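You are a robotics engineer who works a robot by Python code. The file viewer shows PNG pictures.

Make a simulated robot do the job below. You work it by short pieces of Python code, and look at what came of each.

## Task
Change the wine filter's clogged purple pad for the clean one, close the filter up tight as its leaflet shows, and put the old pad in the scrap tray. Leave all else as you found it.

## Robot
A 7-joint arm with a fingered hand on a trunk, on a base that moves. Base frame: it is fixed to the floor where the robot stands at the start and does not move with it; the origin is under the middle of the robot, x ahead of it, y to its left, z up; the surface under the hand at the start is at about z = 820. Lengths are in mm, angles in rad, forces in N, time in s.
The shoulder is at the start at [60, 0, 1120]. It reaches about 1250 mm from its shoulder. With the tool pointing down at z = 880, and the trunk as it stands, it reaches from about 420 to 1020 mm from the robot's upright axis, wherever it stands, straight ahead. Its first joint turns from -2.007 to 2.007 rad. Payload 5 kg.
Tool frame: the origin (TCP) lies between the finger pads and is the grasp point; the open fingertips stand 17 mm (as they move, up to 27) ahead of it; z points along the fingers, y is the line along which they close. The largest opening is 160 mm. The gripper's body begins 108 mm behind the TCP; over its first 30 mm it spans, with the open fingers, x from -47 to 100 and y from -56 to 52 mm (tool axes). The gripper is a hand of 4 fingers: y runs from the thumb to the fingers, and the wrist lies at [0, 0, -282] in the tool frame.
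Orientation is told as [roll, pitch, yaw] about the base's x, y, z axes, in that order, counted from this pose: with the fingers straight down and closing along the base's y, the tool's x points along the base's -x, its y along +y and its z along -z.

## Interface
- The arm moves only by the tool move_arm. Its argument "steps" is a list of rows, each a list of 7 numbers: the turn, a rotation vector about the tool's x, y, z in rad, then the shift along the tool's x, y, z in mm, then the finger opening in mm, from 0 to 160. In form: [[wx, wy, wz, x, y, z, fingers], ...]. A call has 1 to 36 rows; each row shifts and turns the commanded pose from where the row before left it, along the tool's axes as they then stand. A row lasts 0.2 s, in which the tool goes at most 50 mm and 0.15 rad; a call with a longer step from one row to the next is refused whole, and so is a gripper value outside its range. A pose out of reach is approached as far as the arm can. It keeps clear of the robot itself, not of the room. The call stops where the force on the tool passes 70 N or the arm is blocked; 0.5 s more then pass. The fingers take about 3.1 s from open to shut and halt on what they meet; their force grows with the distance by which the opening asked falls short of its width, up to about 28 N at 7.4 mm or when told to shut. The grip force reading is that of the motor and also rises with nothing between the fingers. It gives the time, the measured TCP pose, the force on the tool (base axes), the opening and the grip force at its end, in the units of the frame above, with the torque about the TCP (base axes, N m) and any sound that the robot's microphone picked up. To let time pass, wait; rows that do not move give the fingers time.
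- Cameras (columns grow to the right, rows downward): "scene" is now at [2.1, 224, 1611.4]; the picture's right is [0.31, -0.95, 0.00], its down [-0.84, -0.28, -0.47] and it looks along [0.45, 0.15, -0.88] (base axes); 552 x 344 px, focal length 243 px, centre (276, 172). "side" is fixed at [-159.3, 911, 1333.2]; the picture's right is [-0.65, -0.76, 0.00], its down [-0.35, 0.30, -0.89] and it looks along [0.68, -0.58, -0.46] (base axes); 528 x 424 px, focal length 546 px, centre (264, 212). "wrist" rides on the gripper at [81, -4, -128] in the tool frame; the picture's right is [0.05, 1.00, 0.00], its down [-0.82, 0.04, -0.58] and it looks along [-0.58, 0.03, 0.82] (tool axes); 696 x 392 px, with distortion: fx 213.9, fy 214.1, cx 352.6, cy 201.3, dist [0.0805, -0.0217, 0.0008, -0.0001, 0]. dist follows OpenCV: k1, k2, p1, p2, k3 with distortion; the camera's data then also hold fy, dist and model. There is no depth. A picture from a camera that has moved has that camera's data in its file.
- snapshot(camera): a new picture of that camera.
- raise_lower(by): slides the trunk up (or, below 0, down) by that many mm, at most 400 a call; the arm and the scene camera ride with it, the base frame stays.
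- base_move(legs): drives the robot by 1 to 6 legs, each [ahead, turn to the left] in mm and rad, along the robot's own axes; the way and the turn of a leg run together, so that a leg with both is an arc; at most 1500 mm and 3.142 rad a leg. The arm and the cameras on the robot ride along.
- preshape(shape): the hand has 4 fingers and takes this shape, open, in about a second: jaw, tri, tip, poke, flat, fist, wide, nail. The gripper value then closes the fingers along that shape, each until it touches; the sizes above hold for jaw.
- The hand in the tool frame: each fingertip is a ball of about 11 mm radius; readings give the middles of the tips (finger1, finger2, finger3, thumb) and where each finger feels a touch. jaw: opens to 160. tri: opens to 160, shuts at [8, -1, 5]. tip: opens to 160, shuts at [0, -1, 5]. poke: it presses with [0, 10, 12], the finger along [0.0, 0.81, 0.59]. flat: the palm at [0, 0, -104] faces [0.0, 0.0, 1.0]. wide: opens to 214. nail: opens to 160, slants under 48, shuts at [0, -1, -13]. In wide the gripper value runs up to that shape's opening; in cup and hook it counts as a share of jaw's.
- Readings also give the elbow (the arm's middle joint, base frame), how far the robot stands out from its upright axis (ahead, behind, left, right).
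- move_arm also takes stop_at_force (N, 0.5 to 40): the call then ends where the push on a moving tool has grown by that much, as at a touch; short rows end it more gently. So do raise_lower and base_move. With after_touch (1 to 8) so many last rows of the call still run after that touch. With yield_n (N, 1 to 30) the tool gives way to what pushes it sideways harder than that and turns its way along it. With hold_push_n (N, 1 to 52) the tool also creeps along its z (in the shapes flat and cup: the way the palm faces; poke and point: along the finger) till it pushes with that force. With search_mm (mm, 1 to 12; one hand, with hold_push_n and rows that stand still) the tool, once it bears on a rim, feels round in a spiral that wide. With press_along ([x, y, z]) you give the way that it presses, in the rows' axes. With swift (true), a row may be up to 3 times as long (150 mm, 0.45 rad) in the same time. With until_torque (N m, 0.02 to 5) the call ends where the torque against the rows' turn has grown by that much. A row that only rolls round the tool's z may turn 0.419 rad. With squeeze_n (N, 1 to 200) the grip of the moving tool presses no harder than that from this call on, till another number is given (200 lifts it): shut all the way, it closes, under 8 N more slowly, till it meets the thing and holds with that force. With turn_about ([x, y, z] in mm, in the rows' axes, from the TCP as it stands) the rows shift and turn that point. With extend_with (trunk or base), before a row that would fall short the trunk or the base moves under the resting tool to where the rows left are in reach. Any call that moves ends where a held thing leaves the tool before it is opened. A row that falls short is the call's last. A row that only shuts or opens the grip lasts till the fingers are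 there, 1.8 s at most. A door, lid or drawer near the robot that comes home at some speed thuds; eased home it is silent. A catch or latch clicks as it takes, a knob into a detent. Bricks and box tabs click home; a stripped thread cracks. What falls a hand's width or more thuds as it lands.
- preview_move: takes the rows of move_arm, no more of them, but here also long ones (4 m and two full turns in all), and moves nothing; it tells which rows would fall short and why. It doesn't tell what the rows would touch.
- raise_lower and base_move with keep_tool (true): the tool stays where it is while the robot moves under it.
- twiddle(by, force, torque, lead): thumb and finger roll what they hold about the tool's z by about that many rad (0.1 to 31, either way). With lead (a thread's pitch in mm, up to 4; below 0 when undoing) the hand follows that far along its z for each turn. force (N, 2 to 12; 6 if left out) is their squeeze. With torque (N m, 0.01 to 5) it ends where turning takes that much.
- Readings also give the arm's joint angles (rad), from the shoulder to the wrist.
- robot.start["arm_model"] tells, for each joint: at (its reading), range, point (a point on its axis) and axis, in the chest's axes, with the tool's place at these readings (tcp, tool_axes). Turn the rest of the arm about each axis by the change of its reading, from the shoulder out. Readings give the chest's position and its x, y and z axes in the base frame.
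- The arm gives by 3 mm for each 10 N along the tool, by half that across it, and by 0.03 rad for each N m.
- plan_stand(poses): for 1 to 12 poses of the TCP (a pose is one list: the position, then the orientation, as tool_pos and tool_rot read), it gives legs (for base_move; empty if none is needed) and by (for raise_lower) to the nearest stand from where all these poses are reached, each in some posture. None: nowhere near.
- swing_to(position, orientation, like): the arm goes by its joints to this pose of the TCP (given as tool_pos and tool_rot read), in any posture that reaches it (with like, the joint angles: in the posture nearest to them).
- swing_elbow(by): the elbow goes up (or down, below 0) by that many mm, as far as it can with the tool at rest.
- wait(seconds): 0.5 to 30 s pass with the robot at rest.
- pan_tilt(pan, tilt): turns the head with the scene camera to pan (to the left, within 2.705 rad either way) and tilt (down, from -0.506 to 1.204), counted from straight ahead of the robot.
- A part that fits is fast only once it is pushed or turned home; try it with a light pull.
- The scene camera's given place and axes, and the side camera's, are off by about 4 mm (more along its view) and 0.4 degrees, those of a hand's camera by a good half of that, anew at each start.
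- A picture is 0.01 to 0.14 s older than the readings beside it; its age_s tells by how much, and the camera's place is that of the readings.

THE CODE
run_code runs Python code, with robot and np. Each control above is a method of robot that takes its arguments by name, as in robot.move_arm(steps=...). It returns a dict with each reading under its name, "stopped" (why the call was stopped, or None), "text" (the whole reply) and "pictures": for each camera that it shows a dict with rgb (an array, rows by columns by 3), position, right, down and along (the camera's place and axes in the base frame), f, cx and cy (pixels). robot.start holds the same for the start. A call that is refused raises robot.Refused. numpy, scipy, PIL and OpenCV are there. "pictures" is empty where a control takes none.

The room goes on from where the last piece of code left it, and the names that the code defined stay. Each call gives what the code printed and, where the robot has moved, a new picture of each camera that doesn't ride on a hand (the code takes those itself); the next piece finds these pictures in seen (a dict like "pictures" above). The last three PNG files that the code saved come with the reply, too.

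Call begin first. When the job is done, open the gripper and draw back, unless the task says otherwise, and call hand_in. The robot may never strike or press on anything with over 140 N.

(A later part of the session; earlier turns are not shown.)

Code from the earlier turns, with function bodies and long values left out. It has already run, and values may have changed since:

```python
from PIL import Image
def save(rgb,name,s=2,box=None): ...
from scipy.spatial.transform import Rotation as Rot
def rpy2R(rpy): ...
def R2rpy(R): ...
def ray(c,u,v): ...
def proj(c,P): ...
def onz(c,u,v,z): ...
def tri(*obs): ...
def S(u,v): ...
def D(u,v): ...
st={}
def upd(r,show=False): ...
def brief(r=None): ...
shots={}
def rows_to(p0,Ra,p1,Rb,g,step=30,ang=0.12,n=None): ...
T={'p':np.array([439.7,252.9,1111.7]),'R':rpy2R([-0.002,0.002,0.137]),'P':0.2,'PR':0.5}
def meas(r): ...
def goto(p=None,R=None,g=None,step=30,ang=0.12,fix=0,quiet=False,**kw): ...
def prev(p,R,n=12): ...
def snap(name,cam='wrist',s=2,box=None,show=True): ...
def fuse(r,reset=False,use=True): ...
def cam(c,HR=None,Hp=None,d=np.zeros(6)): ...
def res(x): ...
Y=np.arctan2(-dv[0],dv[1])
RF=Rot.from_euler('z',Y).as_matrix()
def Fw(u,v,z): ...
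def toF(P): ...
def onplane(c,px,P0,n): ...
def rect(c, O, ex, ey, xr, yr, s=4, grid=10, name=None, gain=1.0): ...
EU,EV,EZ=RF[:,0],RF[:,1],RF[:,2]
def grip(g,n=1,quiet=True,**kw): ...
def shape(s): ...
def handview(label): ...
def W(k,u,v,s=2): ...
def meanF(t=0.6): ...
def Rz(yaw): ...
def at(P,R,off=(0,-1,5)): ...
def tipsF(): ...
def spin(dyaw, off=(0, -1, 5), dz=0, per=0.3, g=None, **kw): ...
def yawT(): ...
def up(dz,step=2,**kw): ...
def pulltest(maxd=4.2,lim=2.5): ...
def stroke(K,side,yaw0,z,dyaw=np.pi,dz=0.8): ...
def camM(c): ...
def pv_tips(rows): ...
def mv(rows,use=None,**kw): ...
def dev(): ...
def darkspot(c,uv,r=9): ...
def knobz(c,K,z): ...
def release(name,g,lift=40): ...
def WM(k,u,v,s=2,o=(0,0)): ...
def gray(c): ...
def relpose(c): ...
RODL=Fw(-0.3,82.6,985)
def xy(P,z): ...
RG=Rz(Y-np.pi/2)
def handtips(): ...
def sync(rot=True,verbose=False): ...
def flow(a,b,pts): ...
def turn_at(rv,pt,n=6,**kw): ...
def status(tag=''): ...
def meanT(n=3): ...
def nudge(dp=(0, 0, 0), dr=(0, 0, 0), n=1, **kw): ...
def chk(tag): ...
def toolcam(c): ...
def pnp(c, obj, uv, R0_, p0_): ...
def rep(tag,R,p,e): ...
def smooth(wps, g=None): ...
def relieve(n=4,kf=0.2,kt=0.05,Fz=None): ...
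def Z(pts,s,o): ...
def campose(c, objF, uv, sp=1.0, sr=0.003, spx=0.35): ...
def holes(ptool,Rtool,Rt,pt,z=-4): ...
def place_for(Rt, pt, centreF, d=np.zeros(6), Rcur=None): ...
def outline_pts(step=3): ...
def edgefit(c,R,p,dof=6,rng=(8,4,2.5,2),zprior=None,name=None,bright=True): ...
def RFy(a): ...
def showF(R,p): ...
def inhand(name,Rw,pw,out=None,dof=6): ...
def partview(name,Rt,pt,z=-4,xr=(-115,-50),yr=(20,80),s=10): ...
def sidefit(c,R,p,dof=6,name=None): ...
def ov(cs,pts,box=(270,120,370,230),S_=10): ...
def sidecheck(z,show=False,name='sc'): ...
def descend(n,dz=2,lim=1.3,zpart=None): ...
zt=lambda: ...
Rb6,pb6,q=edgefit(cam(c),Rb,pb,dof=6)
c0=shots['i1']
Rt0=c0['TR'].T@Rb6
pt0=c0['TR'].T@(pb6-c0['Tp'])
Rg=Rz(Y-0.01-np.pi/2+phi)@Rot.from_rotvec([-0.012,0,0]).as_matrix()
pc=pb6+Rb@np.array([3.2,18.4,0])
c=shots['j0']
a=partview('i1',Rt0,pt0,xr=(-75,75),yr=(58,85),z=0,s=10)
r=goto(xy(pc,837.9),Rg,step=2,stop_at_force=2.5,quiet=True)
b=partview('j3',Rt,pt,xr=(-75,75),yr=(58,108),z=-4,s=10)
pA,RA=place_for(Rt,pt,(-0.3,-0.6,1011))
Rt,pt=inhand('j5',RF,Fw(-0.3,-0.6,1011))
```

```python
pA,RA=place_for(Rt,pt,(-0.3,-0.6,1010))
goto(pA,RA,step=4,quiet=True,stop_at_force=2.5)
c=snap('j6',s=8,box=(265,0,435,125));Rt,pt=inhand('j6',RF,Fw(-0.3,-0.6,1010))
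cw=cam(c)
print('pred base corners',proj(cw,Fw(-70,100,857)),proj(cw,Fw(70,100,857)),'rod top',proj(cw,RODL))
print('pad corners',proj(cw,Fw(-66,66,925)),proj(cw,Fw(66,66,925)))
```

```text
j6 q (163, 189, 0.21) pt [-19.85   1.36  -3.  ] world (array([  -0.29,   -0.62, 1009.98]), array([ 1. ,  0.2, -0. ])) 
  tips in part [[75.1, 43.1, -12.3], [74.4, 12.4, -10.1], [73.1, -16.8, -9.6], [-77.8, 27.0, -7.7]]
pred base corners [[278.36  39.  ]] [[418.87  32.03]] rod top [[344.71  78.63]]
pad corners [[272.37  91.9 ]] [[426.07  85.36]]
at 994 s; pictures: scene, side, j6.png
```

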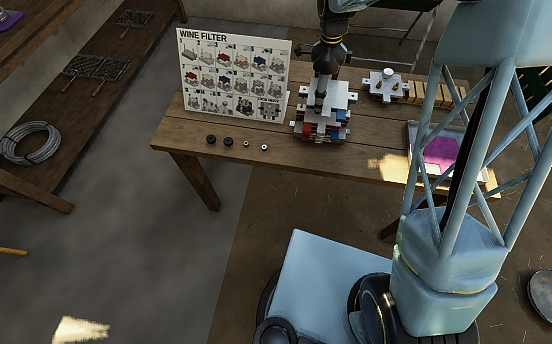

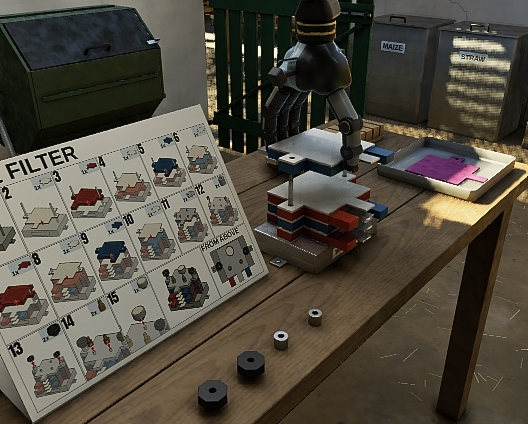

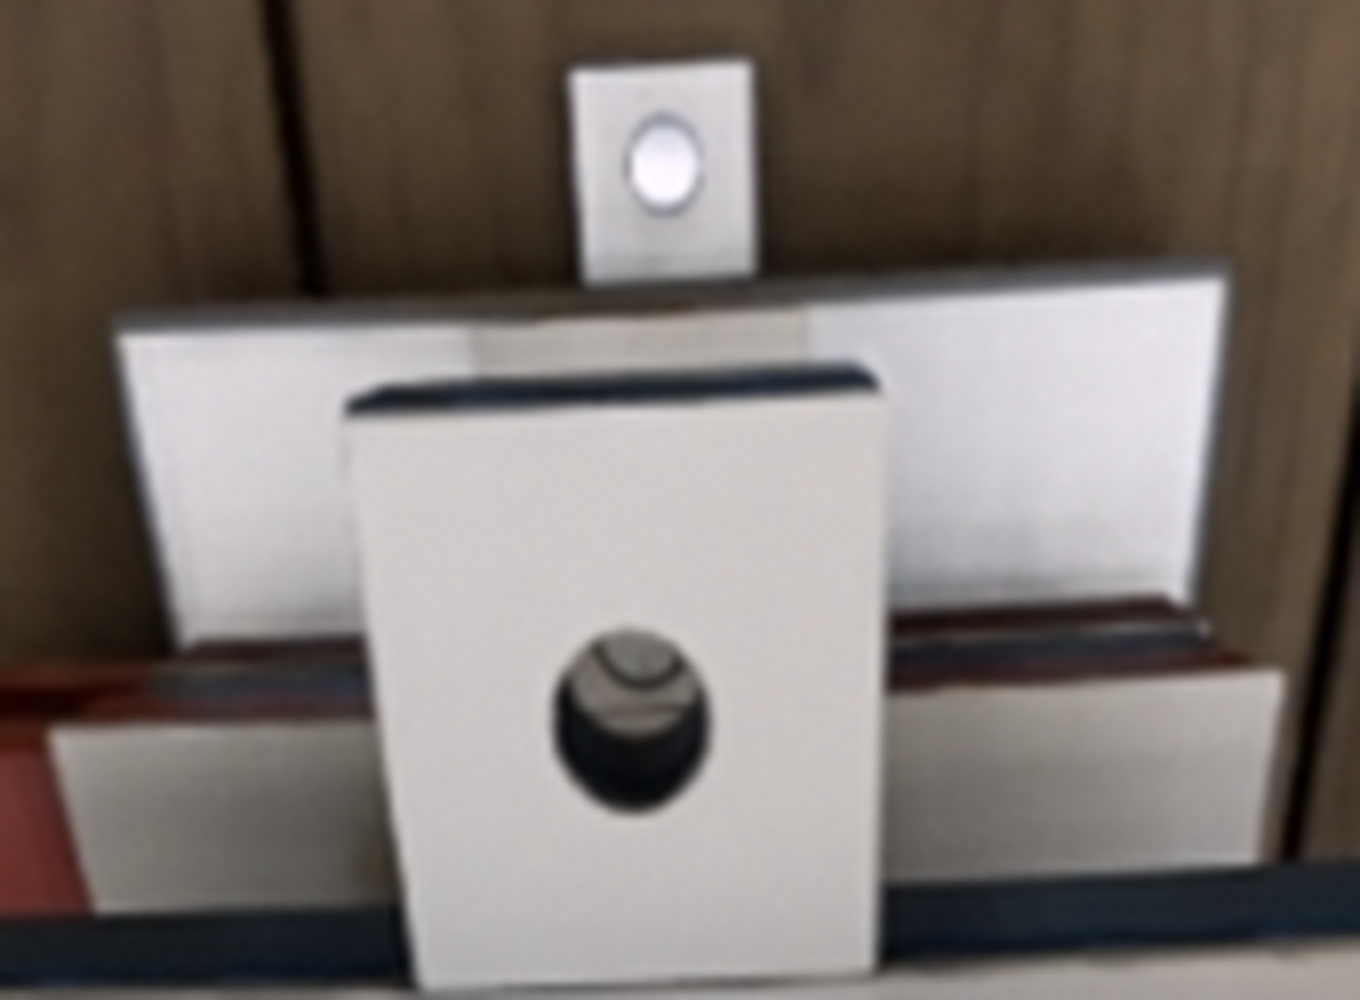

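```python
F0=meanF();print(F0)
descend(6,dz=2)
snap('j7',s=8,box=(265,0,435,125));
```

```text
[ 0.05  0.03 -2.33]
1008.0 F [-0.14 -0.17  0.22] T [0.05, -0.01, 0.03] dp [ 0.   -0.01  0.  ] dr [-0. -0. -0.] None
1006.0 F [-0.09 -0.02  0.27] T [0.04, -0.02, -0.02] dp [ 0.01 -0.01  0.  ] dr [ 0. -0. -0.] None
1004.0 F [-0.01  0.06 -0.11] T [0.05, -0.01, 0.0] dp [-0.    0.    0.01] dr [ 0. -0. -0.] None
1002.0 F [-0.34 -0.3  -0.21] T [0.04, -0.03, -0.01] dp [-0.01  0.03 -0.01] dr [-0.  0.  0.] None
1000.0 F [-0.18  0.07  0.07] T [0.06, -0.03, 0.0] dp [-0.01  0.08 -0.02] dr [-1.  0.  0.] None
998.0 F [-0.24  0.15  0.16] T [0.08, -0.02, 0.03] dp [-0.02  0.07 -0.01] dr [ 0. -1. -0.] None
at 1001 s; pictures: scene, side, j7.png
```

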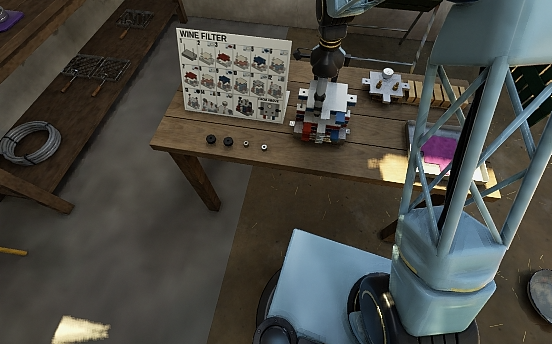

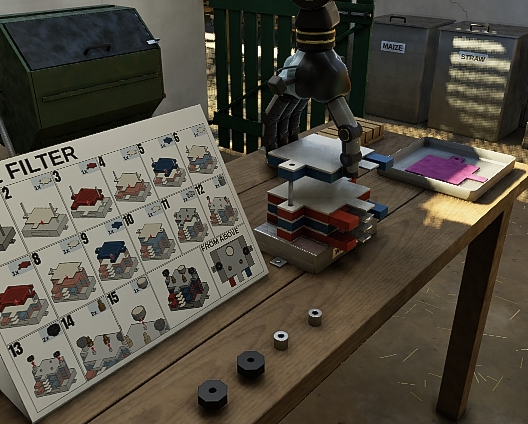

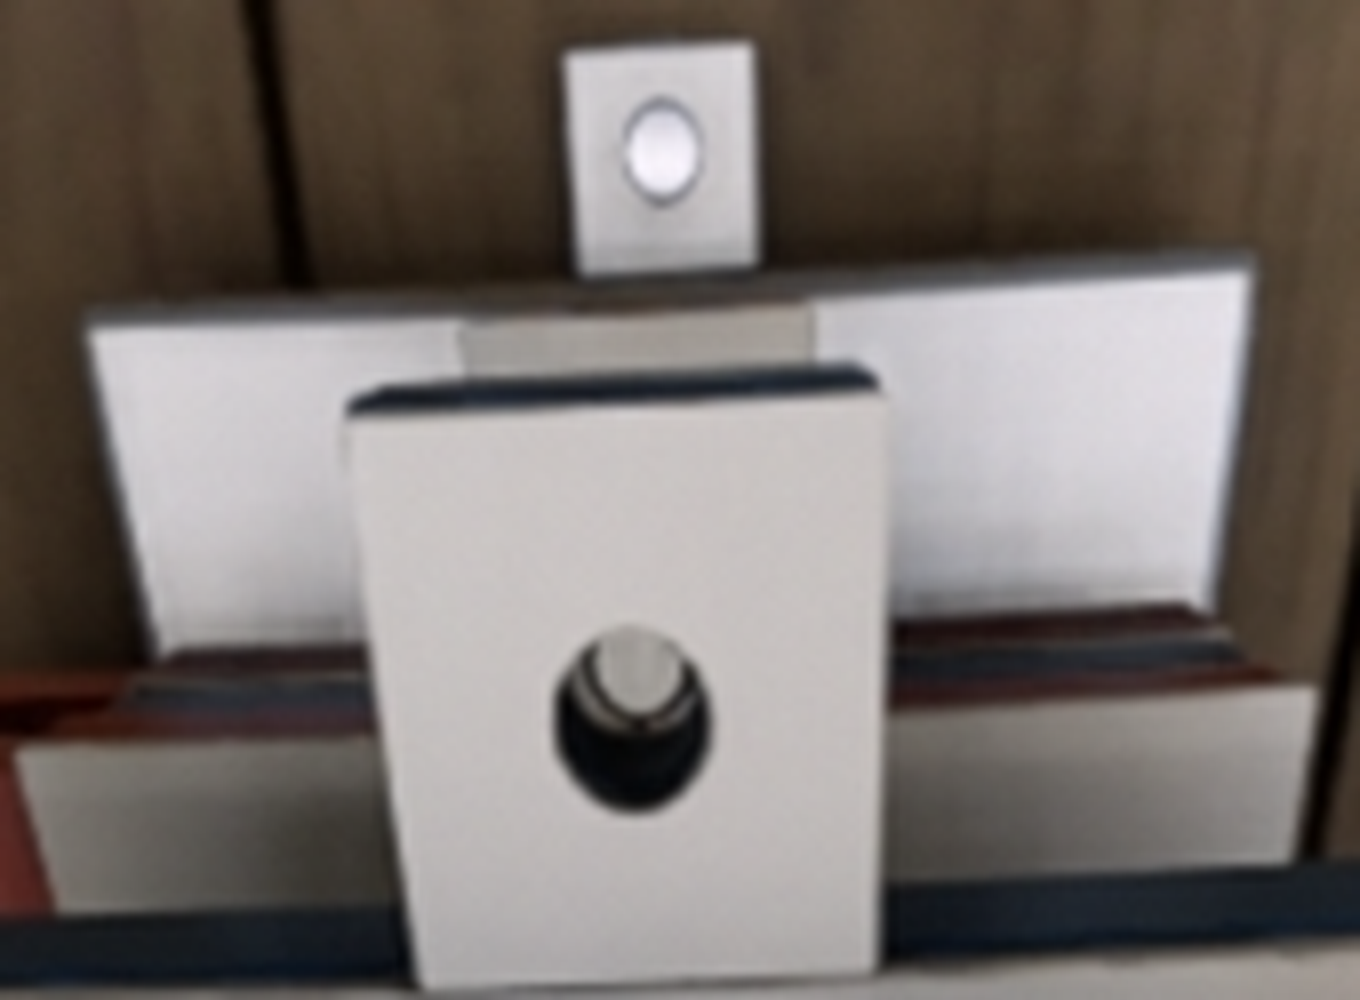

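```python
nudge(EV*0.4)
descend(9,dz=2.5)
snap('j8');snap('h8s','side',s=8,box=(255,135,385,235));
```

```text
995.5 F [-0.26 -0.32 -0.19] T [0.04, -0.01, -0.01] dp [-0.03  0.13 -0.01] dr [ 0. -0. -1.] None
993.0 F [2.19 0.29 0.94] T [0.03, -0.03, 0.04] dp [-0.04  0.45 -0.06] dr [ 2. -3. -3.] None
990.5 F [-0.03  0.03  0.11] T [0.05, -0.03, -0.03] dp [-0.1   0.38  0.01] dr [ 8. -5. -5.] None
988.0 F [-0.35 -0.13  0.01] T [0.06, -0.01, -0.01] dp [-0.14  0.37 -0.  ] dr [10. -5. -6.] None
985.5 F [-0.01  0.54  0.52] T [0.01, -0.03, 0.0] dp [-0.08  0.37  0.  ] dr [12. -6. -7.] None
983.0 F [0.23 0.43 0.  ] T [0.1, -0.02, 0.03] dp [-0.12  0.27  0.01] dr [15. -7. -8.] None
980.5 F [0.43 1.52 0.86] T [0.02, -0.02, 0.08] dp [ 0.32  0.29 -0.43] dr [ 31. -11.  -5.] None
978.0 F [1.71 1.24 0.56] T [0.02, -0.08, 0.1] dp [ 0.05  0.29 -0.34] dr [ 27. -11.  -7.] None
975.5 F [0.32 0.78 0.49] T [0.04, -0.03, 0.06] dp [-0.03  0.22 -0.22] dr [ 27. -11.  -7.] None
at 1013 s; pictures: scene, side, j8.png, h8s.png
```

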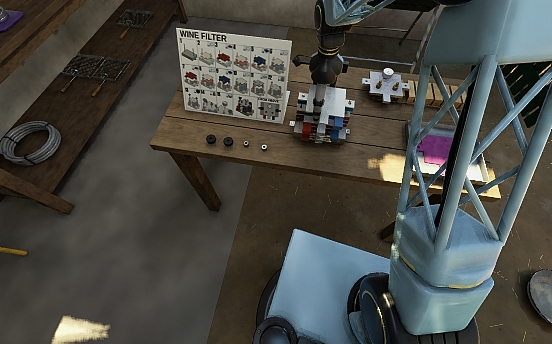

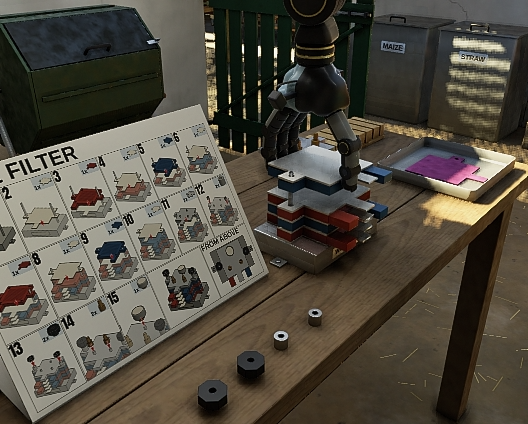

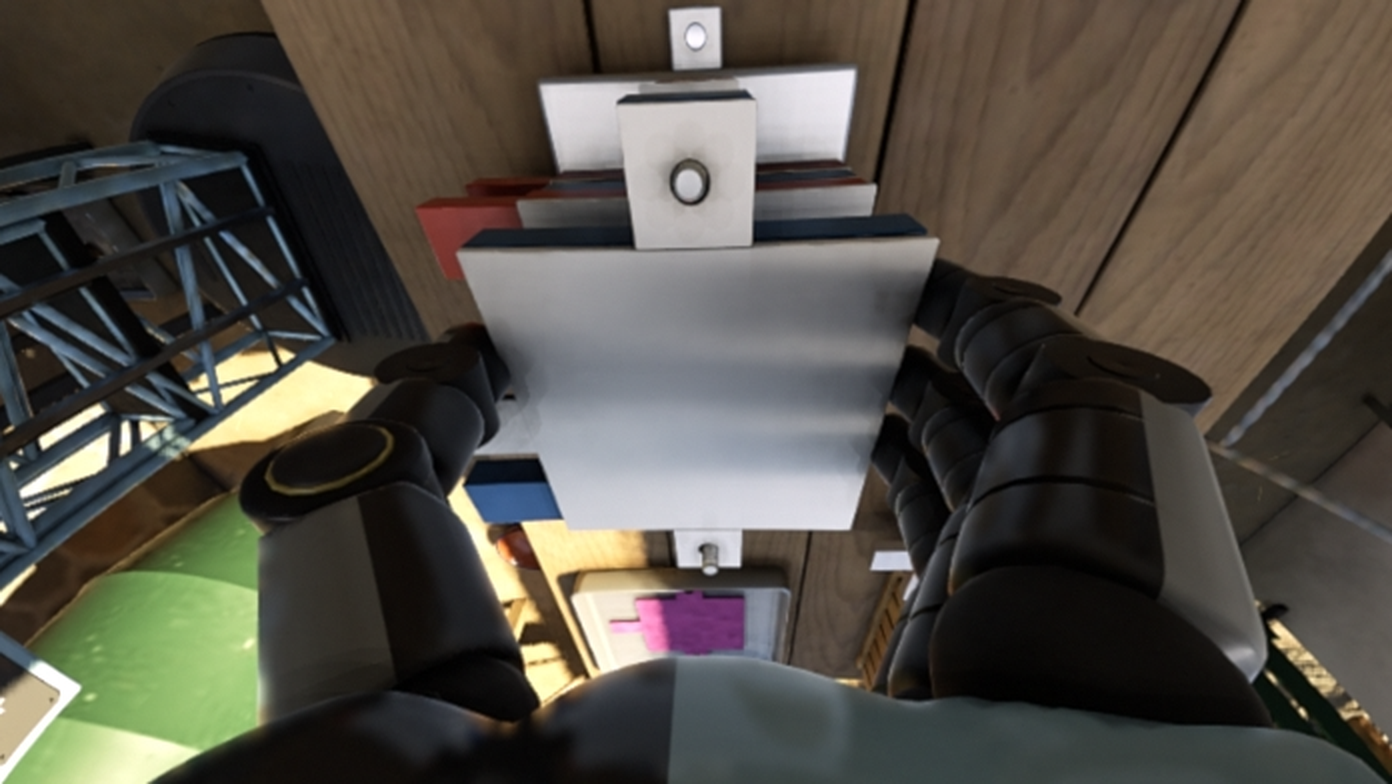

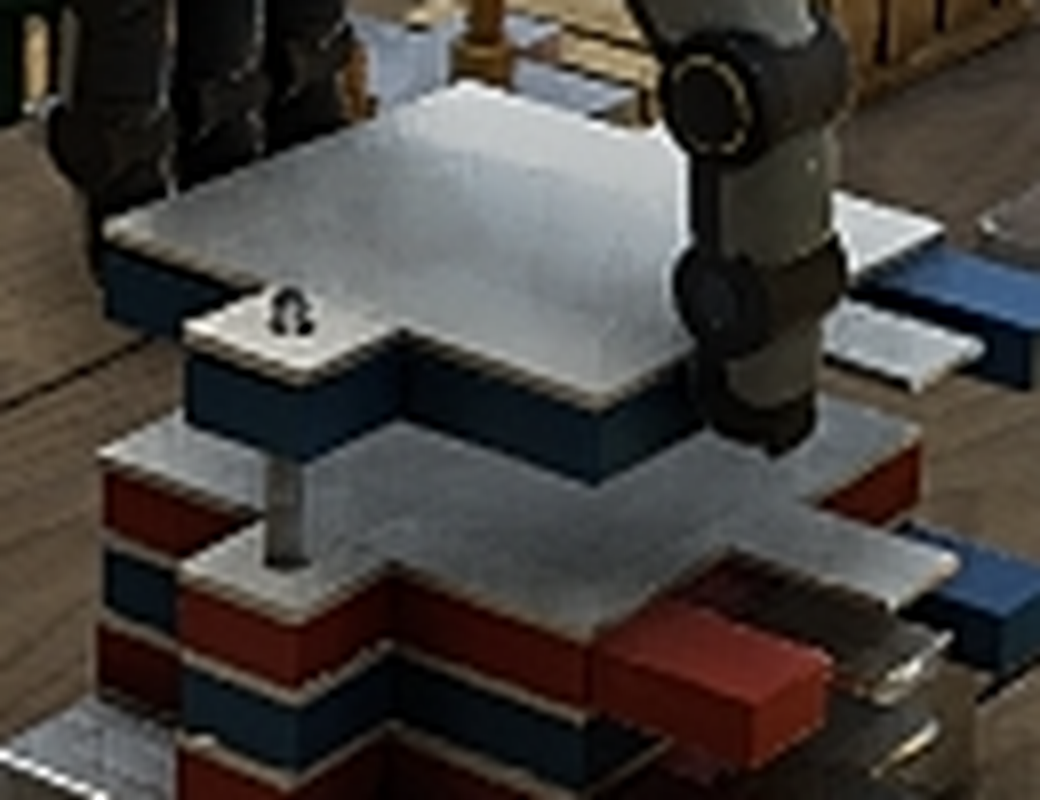

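```python
Rt,pt=inhand('j8',RF,Fw(0,0,975.5))
Rw=T['R']@Rt;rv=Rot.from_matrix(Rw.T@RF).as_rotvec();rv[2]=0
turn_at(Rt@rv*0.8,pt,n=2)
print(meanF()-F0)
r=up(954-zt(),step=3,stop_at_force=3);print(zt(),r['stopped'],meanF()-F0)
descend(8,dz=1.5,lim=1.6)
snap('h8s','side',s=8,box=(255,145,385,245));snap('j9');
```

```text
j8 q (148, 184, 0.23) pt [-19.86   1.57  -3.22] world (array([ -0.07,  -0.25, 975.71]), array([ 28.2, -10.5,  -7.1])) 
  tips in part [[74.4, 43.3, -14.5], [74.0, 12.7, -11.5], [73.2, -16.7, -10.0], [-77.5, 26.0, -8.4]]
[ 1.48 -0.21  0.11]
953.9999999999999 None [2.48 0.3  0.55]
952.5 F [3.18 0.1  0.93] T [-0.01, -0.06, 0.2] dp [-0.31  0.25 -0.2 ] dr [-12.  -4.  -3.] None
951.0 F [2.95 0.24 0.71] T [0.0, -0.06, 0.21] dp [-0.26  0.22 -0.15] dr [-10.  -6.  -3.] None
949.5 F [3.37 0.48 1.2 ] T [0.0, -0.07, 0.17] dp [-0.28  0.28 -0.2 ] dr [-9. -6. -3.] None
948.0 F [3.7  0.32 1.46] T [0.01, -0.06, 0.19] dp [-0.27  0.32 -0.21] dr [-10.  -8.  -3.] None
946.5 F [3.47 0.28 0.58] T [-0.02, -0.06, 0.16] dp [-0.31  0.33 -0.21] dr [-10.  -9.  -3.] None
945.0 F [2.98 2.04 1.54] T [0.04, -0.14, 0.18] dp [-0.09  0.31 -0.3 ] dr [-11. -10.  -3.] None
946.1 F [1.17 0.13 1.29] T [0.0, -0.14, 0.15] dp [-0.32  0.22 -0.1 ] dr [ -6. -10.  -3.] stopped in row 1: the force on the tool changed by as much as was asked; the commanded pose now lies on the row's line, as far along as the tool got
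at 1025 s; pictures: scene, side, h8s.png, j9.png
```

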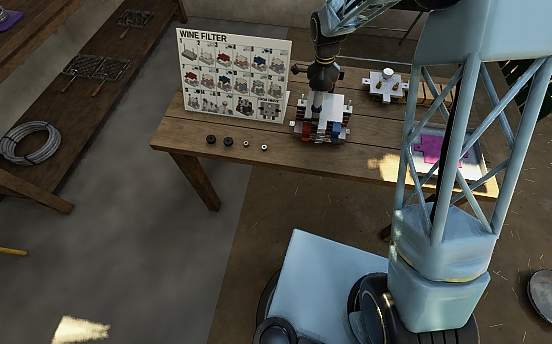

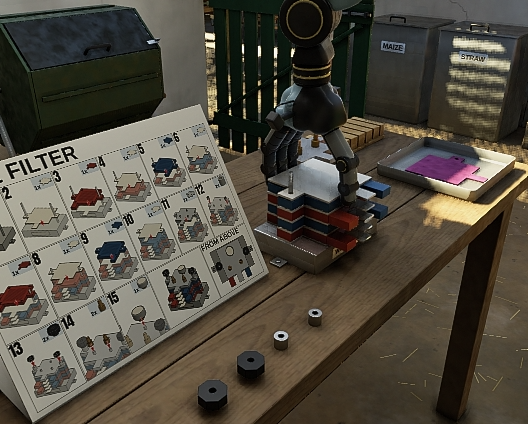

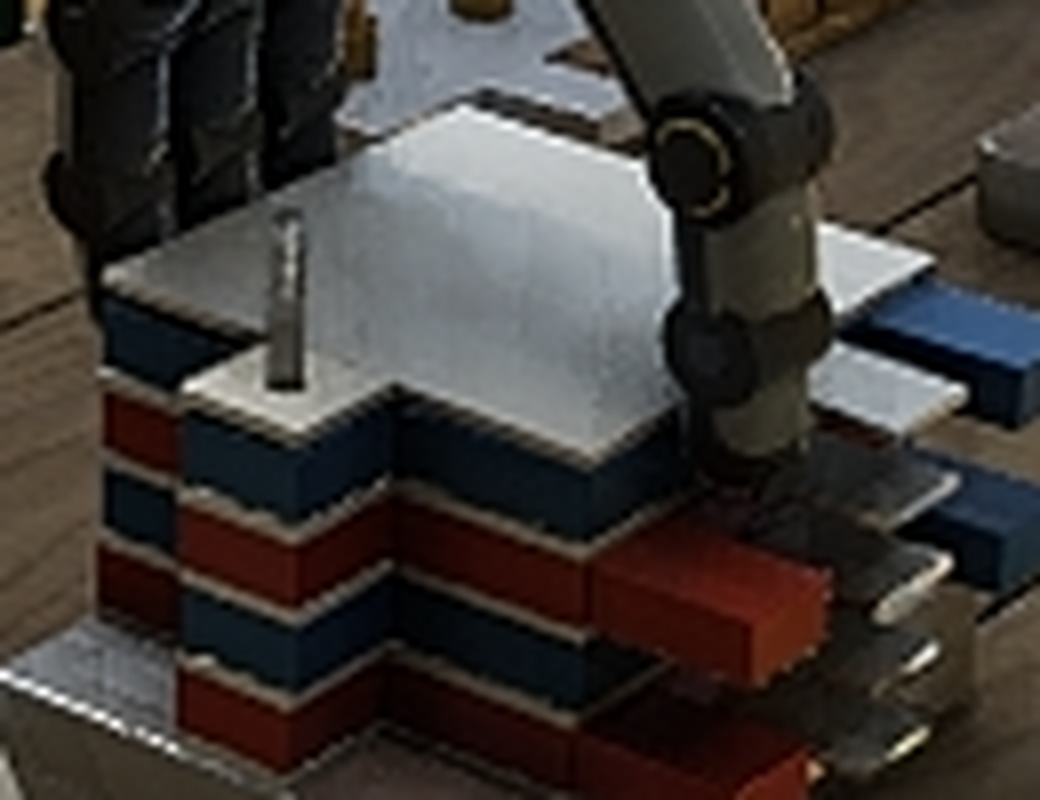

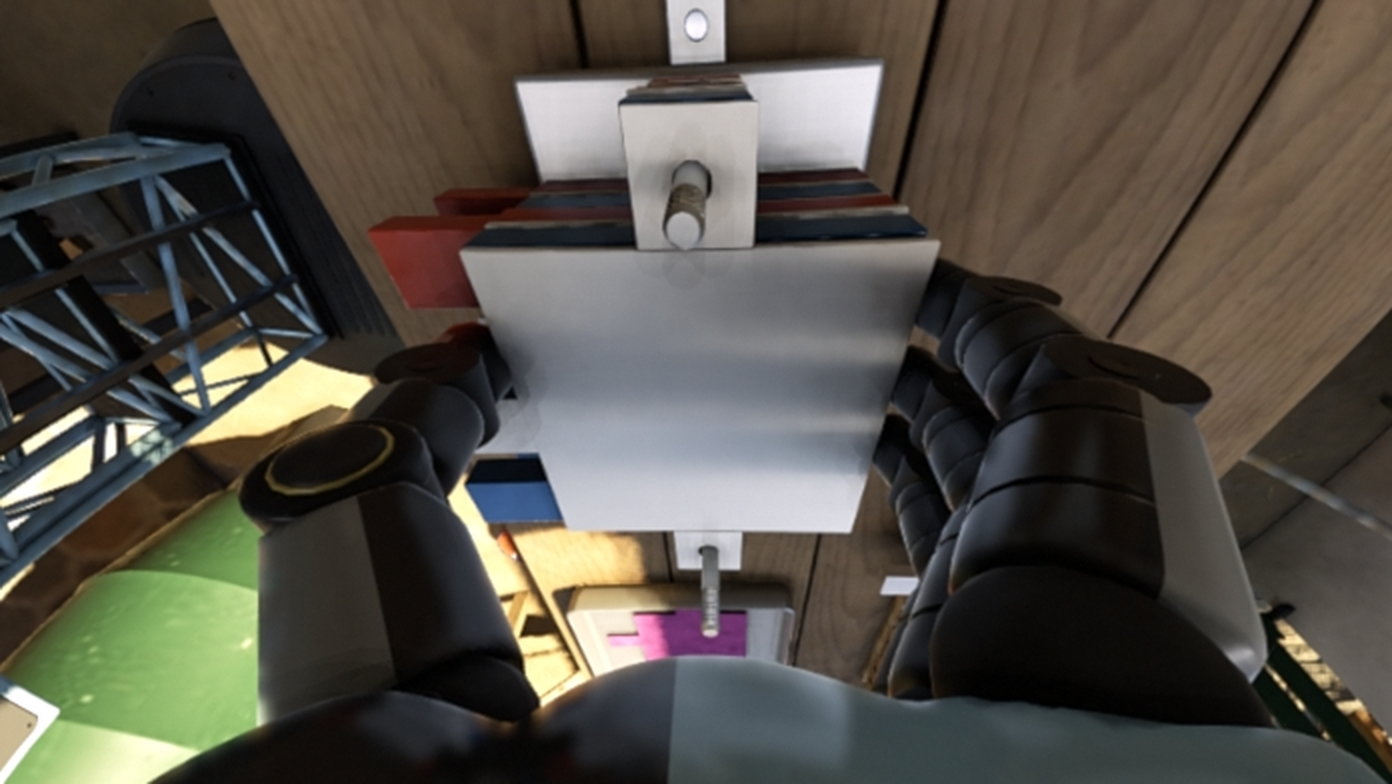

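```python
grip(140,2);grip(157,2);print(meanF());sync(verbose=True)
r=up(30,step=5,stop_at_force=3);print(r['stopped'])
goto(xy(T['p'],1020),quiet=True,step=20)
snap('i2',show=False)
Rq,pq,q=edgefit(cam(shots['i2']),RF,Fw(0,0,946),dof=6);print('stack top',showF(Rq,pq),q)
goto(Fw(249,-258,1020),RG,quiet=True,step=25)
shape('tri');grip(156,2)
goto(Fw(249,-258,945),RG,quiet=True,step=20);sync(verbose=True)
c=snap('n0')
print(st['r']['fingertips'])
Image.fromarray(np.vstack([np.hstack([shots[n]['rgb'] for n in ns]) for ns in (['p8','p9'],['p10','p11'],['pk_top' if 'pk_top' in shots else 'p7','i2'])])).save('fs.png')
for n in ['p%d'%i for i in range(12)]: print(n,toF(shots[n]['Tp']).round(1),(R2rpy(shots[n]['TR'])-[0,0,Y-np.pi/2]).round(3))
```

```text
[-0.06  0.37  0.09]
sync dp [ 0.46 -0.19 -0.09] dr [ 1.14 -0.64 -0.45] res 0.22
None
stack top (array([  0.26,   0.84, 945.69]), array([2.7, 1.9, 2.5])) (206, 215, 0.14)
sync dp [-0.31 -0.15  0.19] dr [ 0.23 -0.11  0.37] res 0.5
[[30.4, 89.5, 5.7], [0.6, 89.2, 5.5], [-29.9, 125.0, -14.7], [0.0, -91.4, 4.4]]
p0 [  -0.   -0. 1060.] [ 0.  0. -0.]
p1 [   1.   29. 1000.] [0. 0. 0.]
p2 [  1.5  11.8 956.5] [ 0.    0.   -0.21]
p3 [  1.4 -16.  954.5] [0.02 0.   0.12]
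p4 [  1.4 -16.  968.5] [0.02 0.   0.12]
p5 [  1.5 -16.  969.5] [0.   0.   0.11]
p6 [   1.   -16.1 1005.6] [-0.    0.    0.11]
p7 [  2.1 -16.8 968.5] [0.02 0.   0.09]
p8 [   2.3  -17.8 1016.5] [0.02 0.   0.08]
p9 [ 251.3 -275.8  884. ] [0.02 0.   0.08]
p10 [ 251.  -276.5  874.3] [0.02 0.   0.08]
p11 [ 251.1 -276.3  939.8] [ 0.02 -0.    0.08]
at 1037 s; pictures: scene, side, n0.png, fs.png
```

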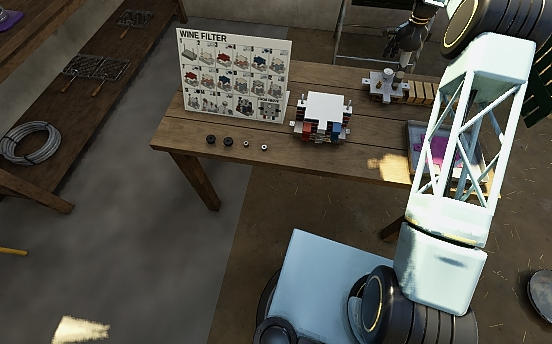

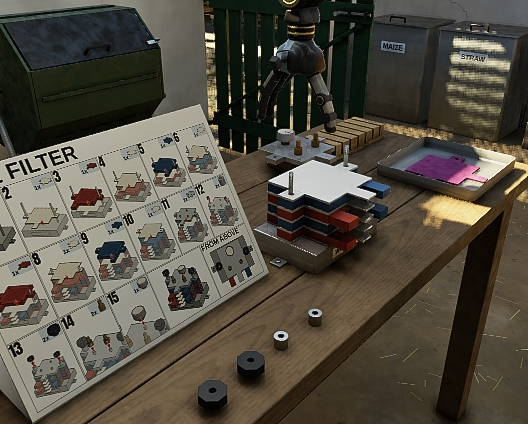

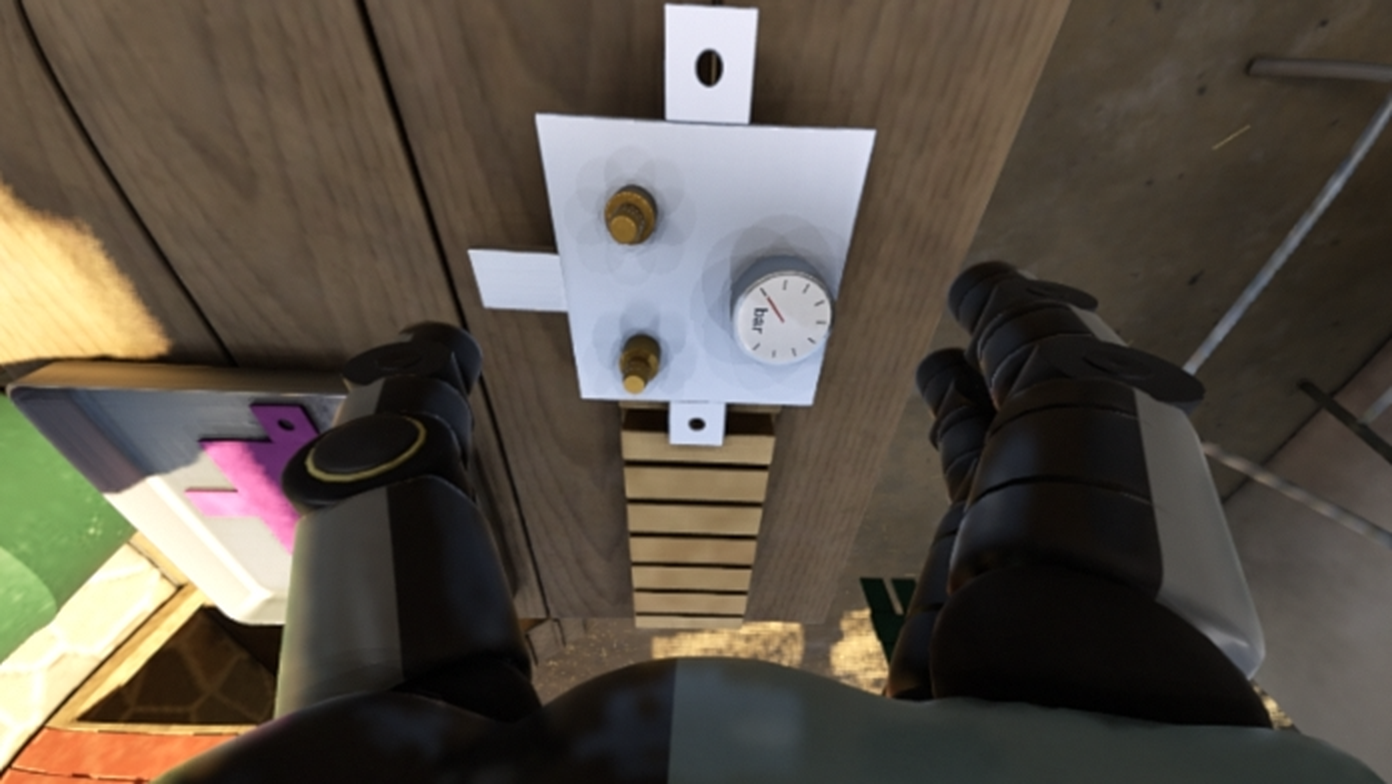

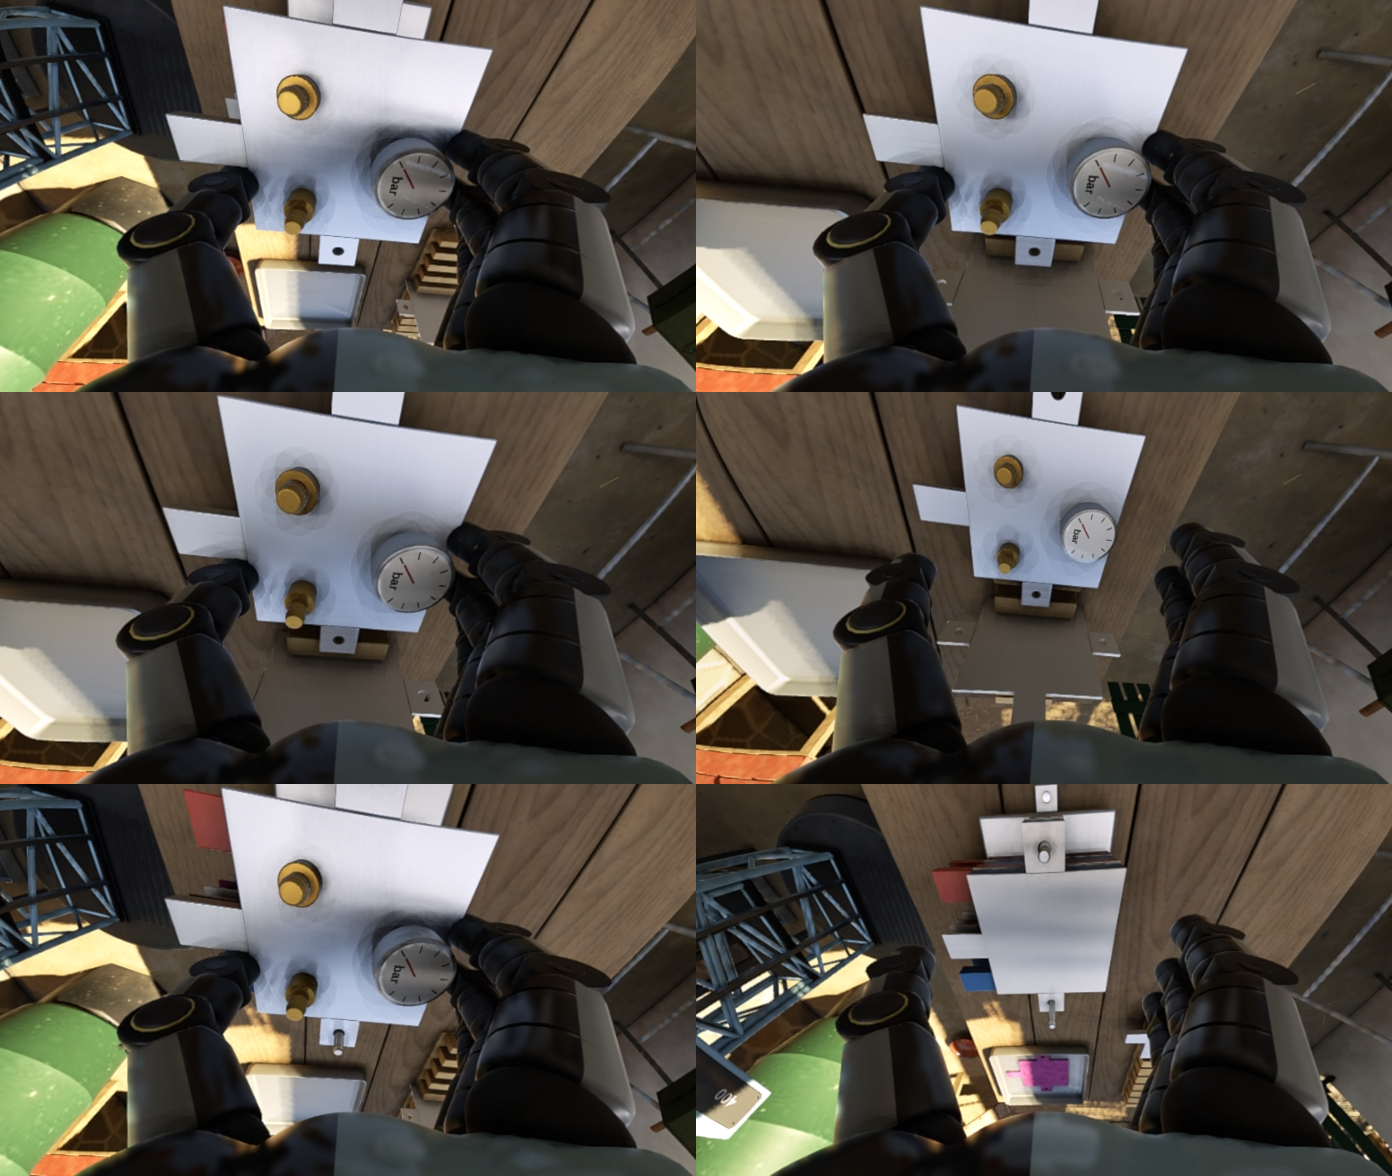

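```python
c=cam(shots['n0'])
Rp,pp,q=edgefit(c,RF,Fw(249,-258,868),dof=6,rng=(14,8,4,2.5,2),name='ef.png');print(showF(Rp,pp),q)
for n,g in [('p0',(0,0,956)),('p1',(0,0,956)),('p3',(0,0,956)),('p7',(0,0,968)),('p8',(0,0,1016)),('p9',(249,-258,884)),('p10',(249,-258,872))]:
    c_=shots[n];Rt_=c_['TR'].T@RF;pt_=c_['TR'].T@(Fw(*g)-c_['Tp'])
    Rt_,pt_,q=edgefit(toolcam(c_),Rt_,pt_,dof=6,rng=(14,8,4,2.5,2))
    print(n,q,pt_.round(1),showF(c_['TR']@Rt_,c_['Tp']+c_['TR']@pt_))
```

```text
(array([ 248.16, -254.01,  873.46]), array([0.5, 1.8, 9.9])) (211, 216, 0.2)
p0 (206, 223, 0.22) [ -1.1   2.1 104.8] (array([  2.12,  -1.07, 955.18]), array([ 0.3, -1.1,  0.8]))
p1 (177, 202, 0.23) [-31.    1.   42.8] (array([  2.02,  -1.96, 957.22]), array([ 6.1, -3.5,  0.3]))
p3 (138, 168, 0.27) [20.1 -1.1 -0.4] (array([ -2.  ,   3.75, 954.84]), array([ 3. ,  1.4, 35.8]))
p7 (141, 168, 0.3) [19.3 -0.7  1.1] (array([ -0.21,   2.42, 967.43]), array([-25.4,  -4.6,   6.7]))
p8 (133, 169, 0.28) [19.7 -1.5  2.2] (array([  -0.77,    1.71, 1014.31]), array([-73.8,  -4.4,   6.4]))
p9 (149, 179, 0.24) [20.  -1.5  2.3] (array([ 248.16, -255.98,  881.64]), array([-87.6,  -8.5,   8.7]))
p10 (143, 176, 0.19) [20.1 -1.6  1.1] (array([ 247.84, -256.68,  873.22]), array([-21.6,   4.4,   8.5]))
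at 1037 s; pictures: ef.png
```

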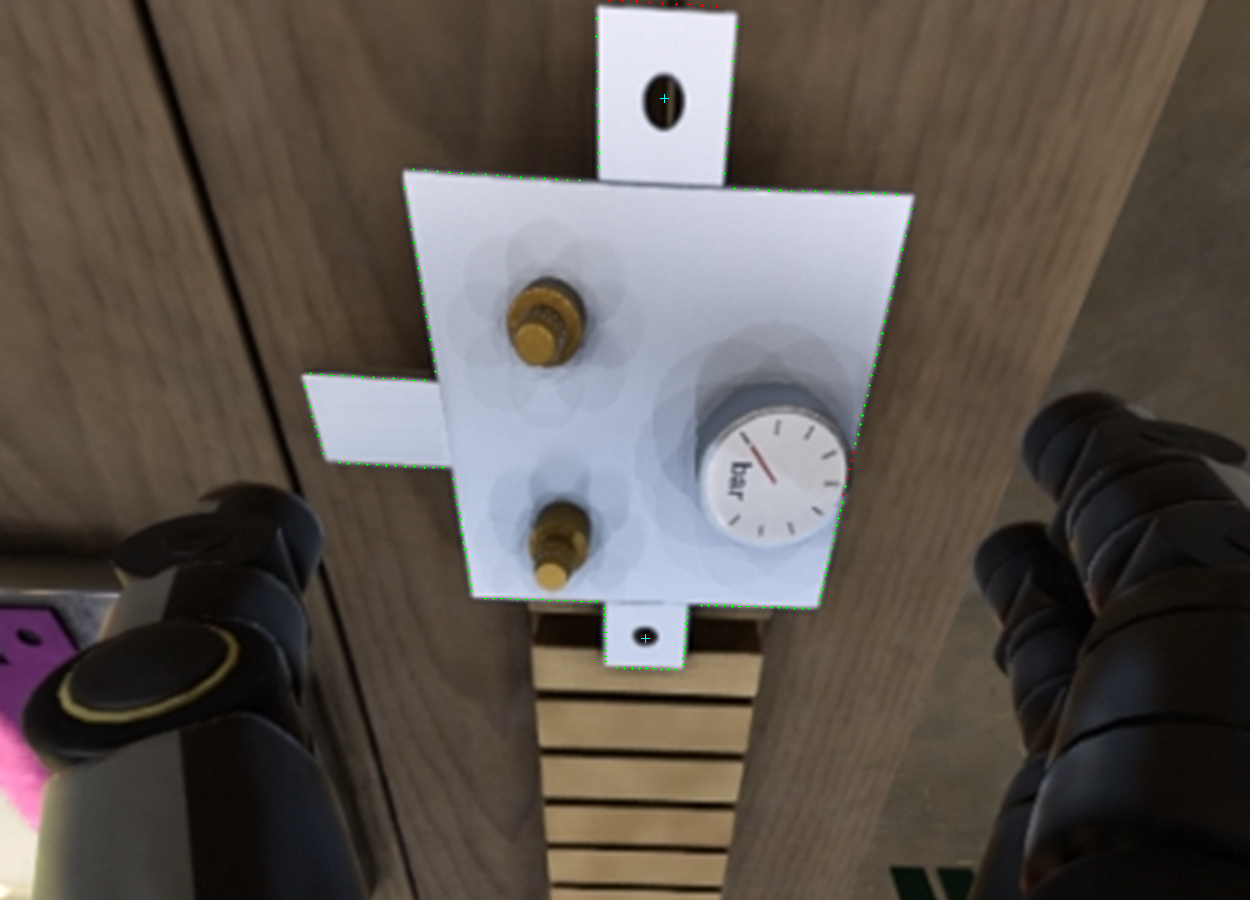

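```python
shape('wide');print(st['gc'],st['r']['fingertips'])
for g in (200,190,180,172,164,156):
    grip(g,2);print(g,st['r']['gripper_width'],st['r']['fingertips'])
grip(172,2)
snap('n1');snap('n1s','side',s=6,box=(230,20,380,180));
```

```text
214 [[30.6, 115.7, -9.6], [-0.8, 117.4, -11.1], [-30.1, 119.0, -11.9], [0.0, -118.3, -15.0]]
200 202.7 [[30.4, 111.7, -7.7], [-0.4, 112.7, -8.4], [-29.9, 110.6, -7.0], [-0.1, -112.0, -9.3]]
190 188.9 [[29.9, 106.1, -2.8], [-0.3, 104.6, -3.2], [-30.3, 105.6, -3.2], [-0.1, -108.3, -5.8]]
180 180.0 [[29.7, 100.7, -0.3], [-0.3, 101.1, 0.1], [-30.3, 99.9, 1.0], [0.4, -103.0, -2.0]]
172 171.5 [[29.5, 96.3, 2.3], [0.4, 96.2, 2.8], [-29.3, 96.8, 2.7], [0.3, -98.6, 0.8]]
164 161.3 [[30.1, 92.6, 5.8], [0.1, 93.5, 5.5], [-29.8, 92.0, 6.3], [0.0, -94.8, 3.2]]
156 154.7 [[29.5, 88.1, 6.1], [-0.1, 87.9, 6.7], [-30.0, 87.2, 6.6], [-0.1, -89.8, 3.8]]
at 1053 s; pictures: scene, side, n1.png, n1s.png
```

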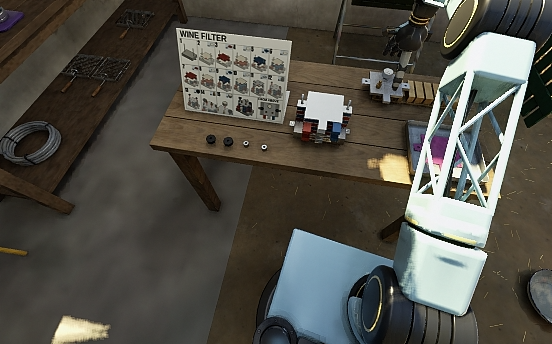

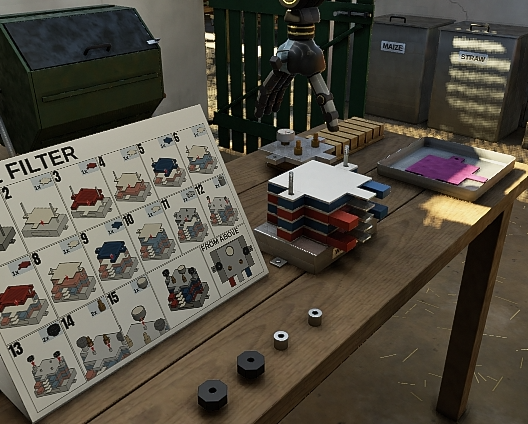

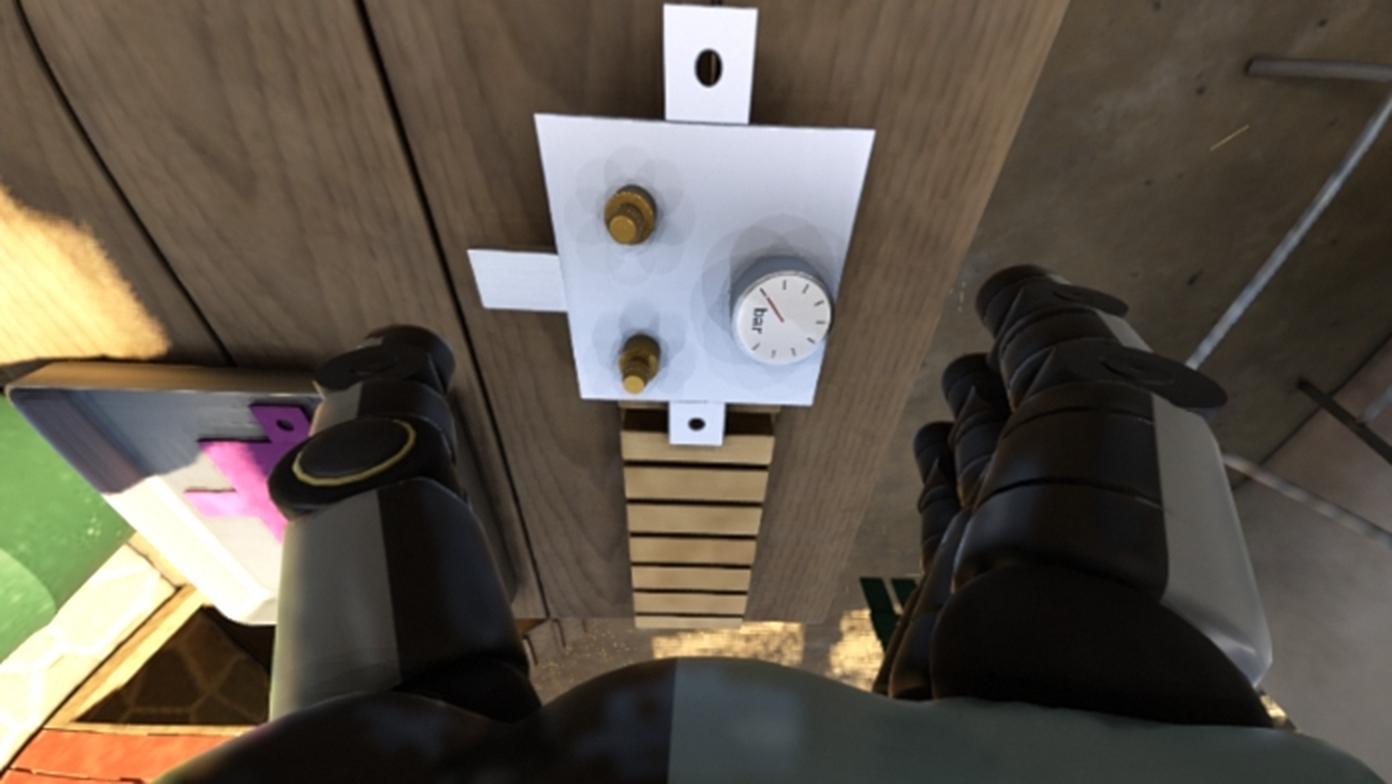

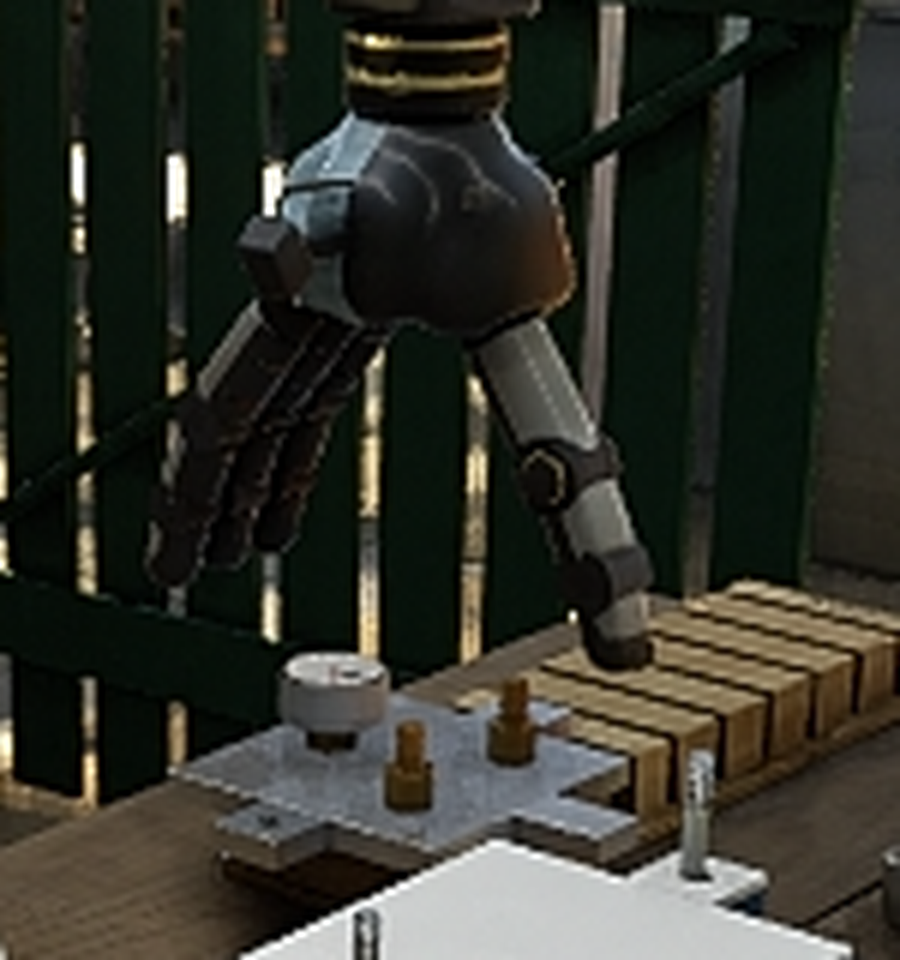

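```python
shape('tri');grip(156,2);sync(verbose=True)
phi=np.radians(10)
Rg=Rz(Y+0.01-np.pi/2+phi)
pc=pp+Rp@np.array([1.0,-14.5,0])
goto(xy(pc,915),Rg,quiet=True,step=10)
r=goto(xy(pc,886),Rg,step=5,stop_at_force=3,quiet=True);print(r['stopped'],meanF())
snap('n2');Rt,pt=inhand('n2',Rp,pp)
```

```text
sync dp [0.17 0.39 0.04] dr [-0.1  -0.01  0.06] res 0.5
None [ 0.08 -0.17  0.1 ]
n2 q (167, 190, 0.22) pt [13.61  1.47 12.61] world (array([ 248.25, -254.85,  873.39]), array([-1.4, -0.9, 11.9])) 
  tips in part [[83.3, 31.1, 6.0], [88.1, 1.4, 4.8], [129.4, -21.6, 27.6], [-88.9, -29.0, 8.5]]
at 1060 s; pictures: scene, side, n2.png
```

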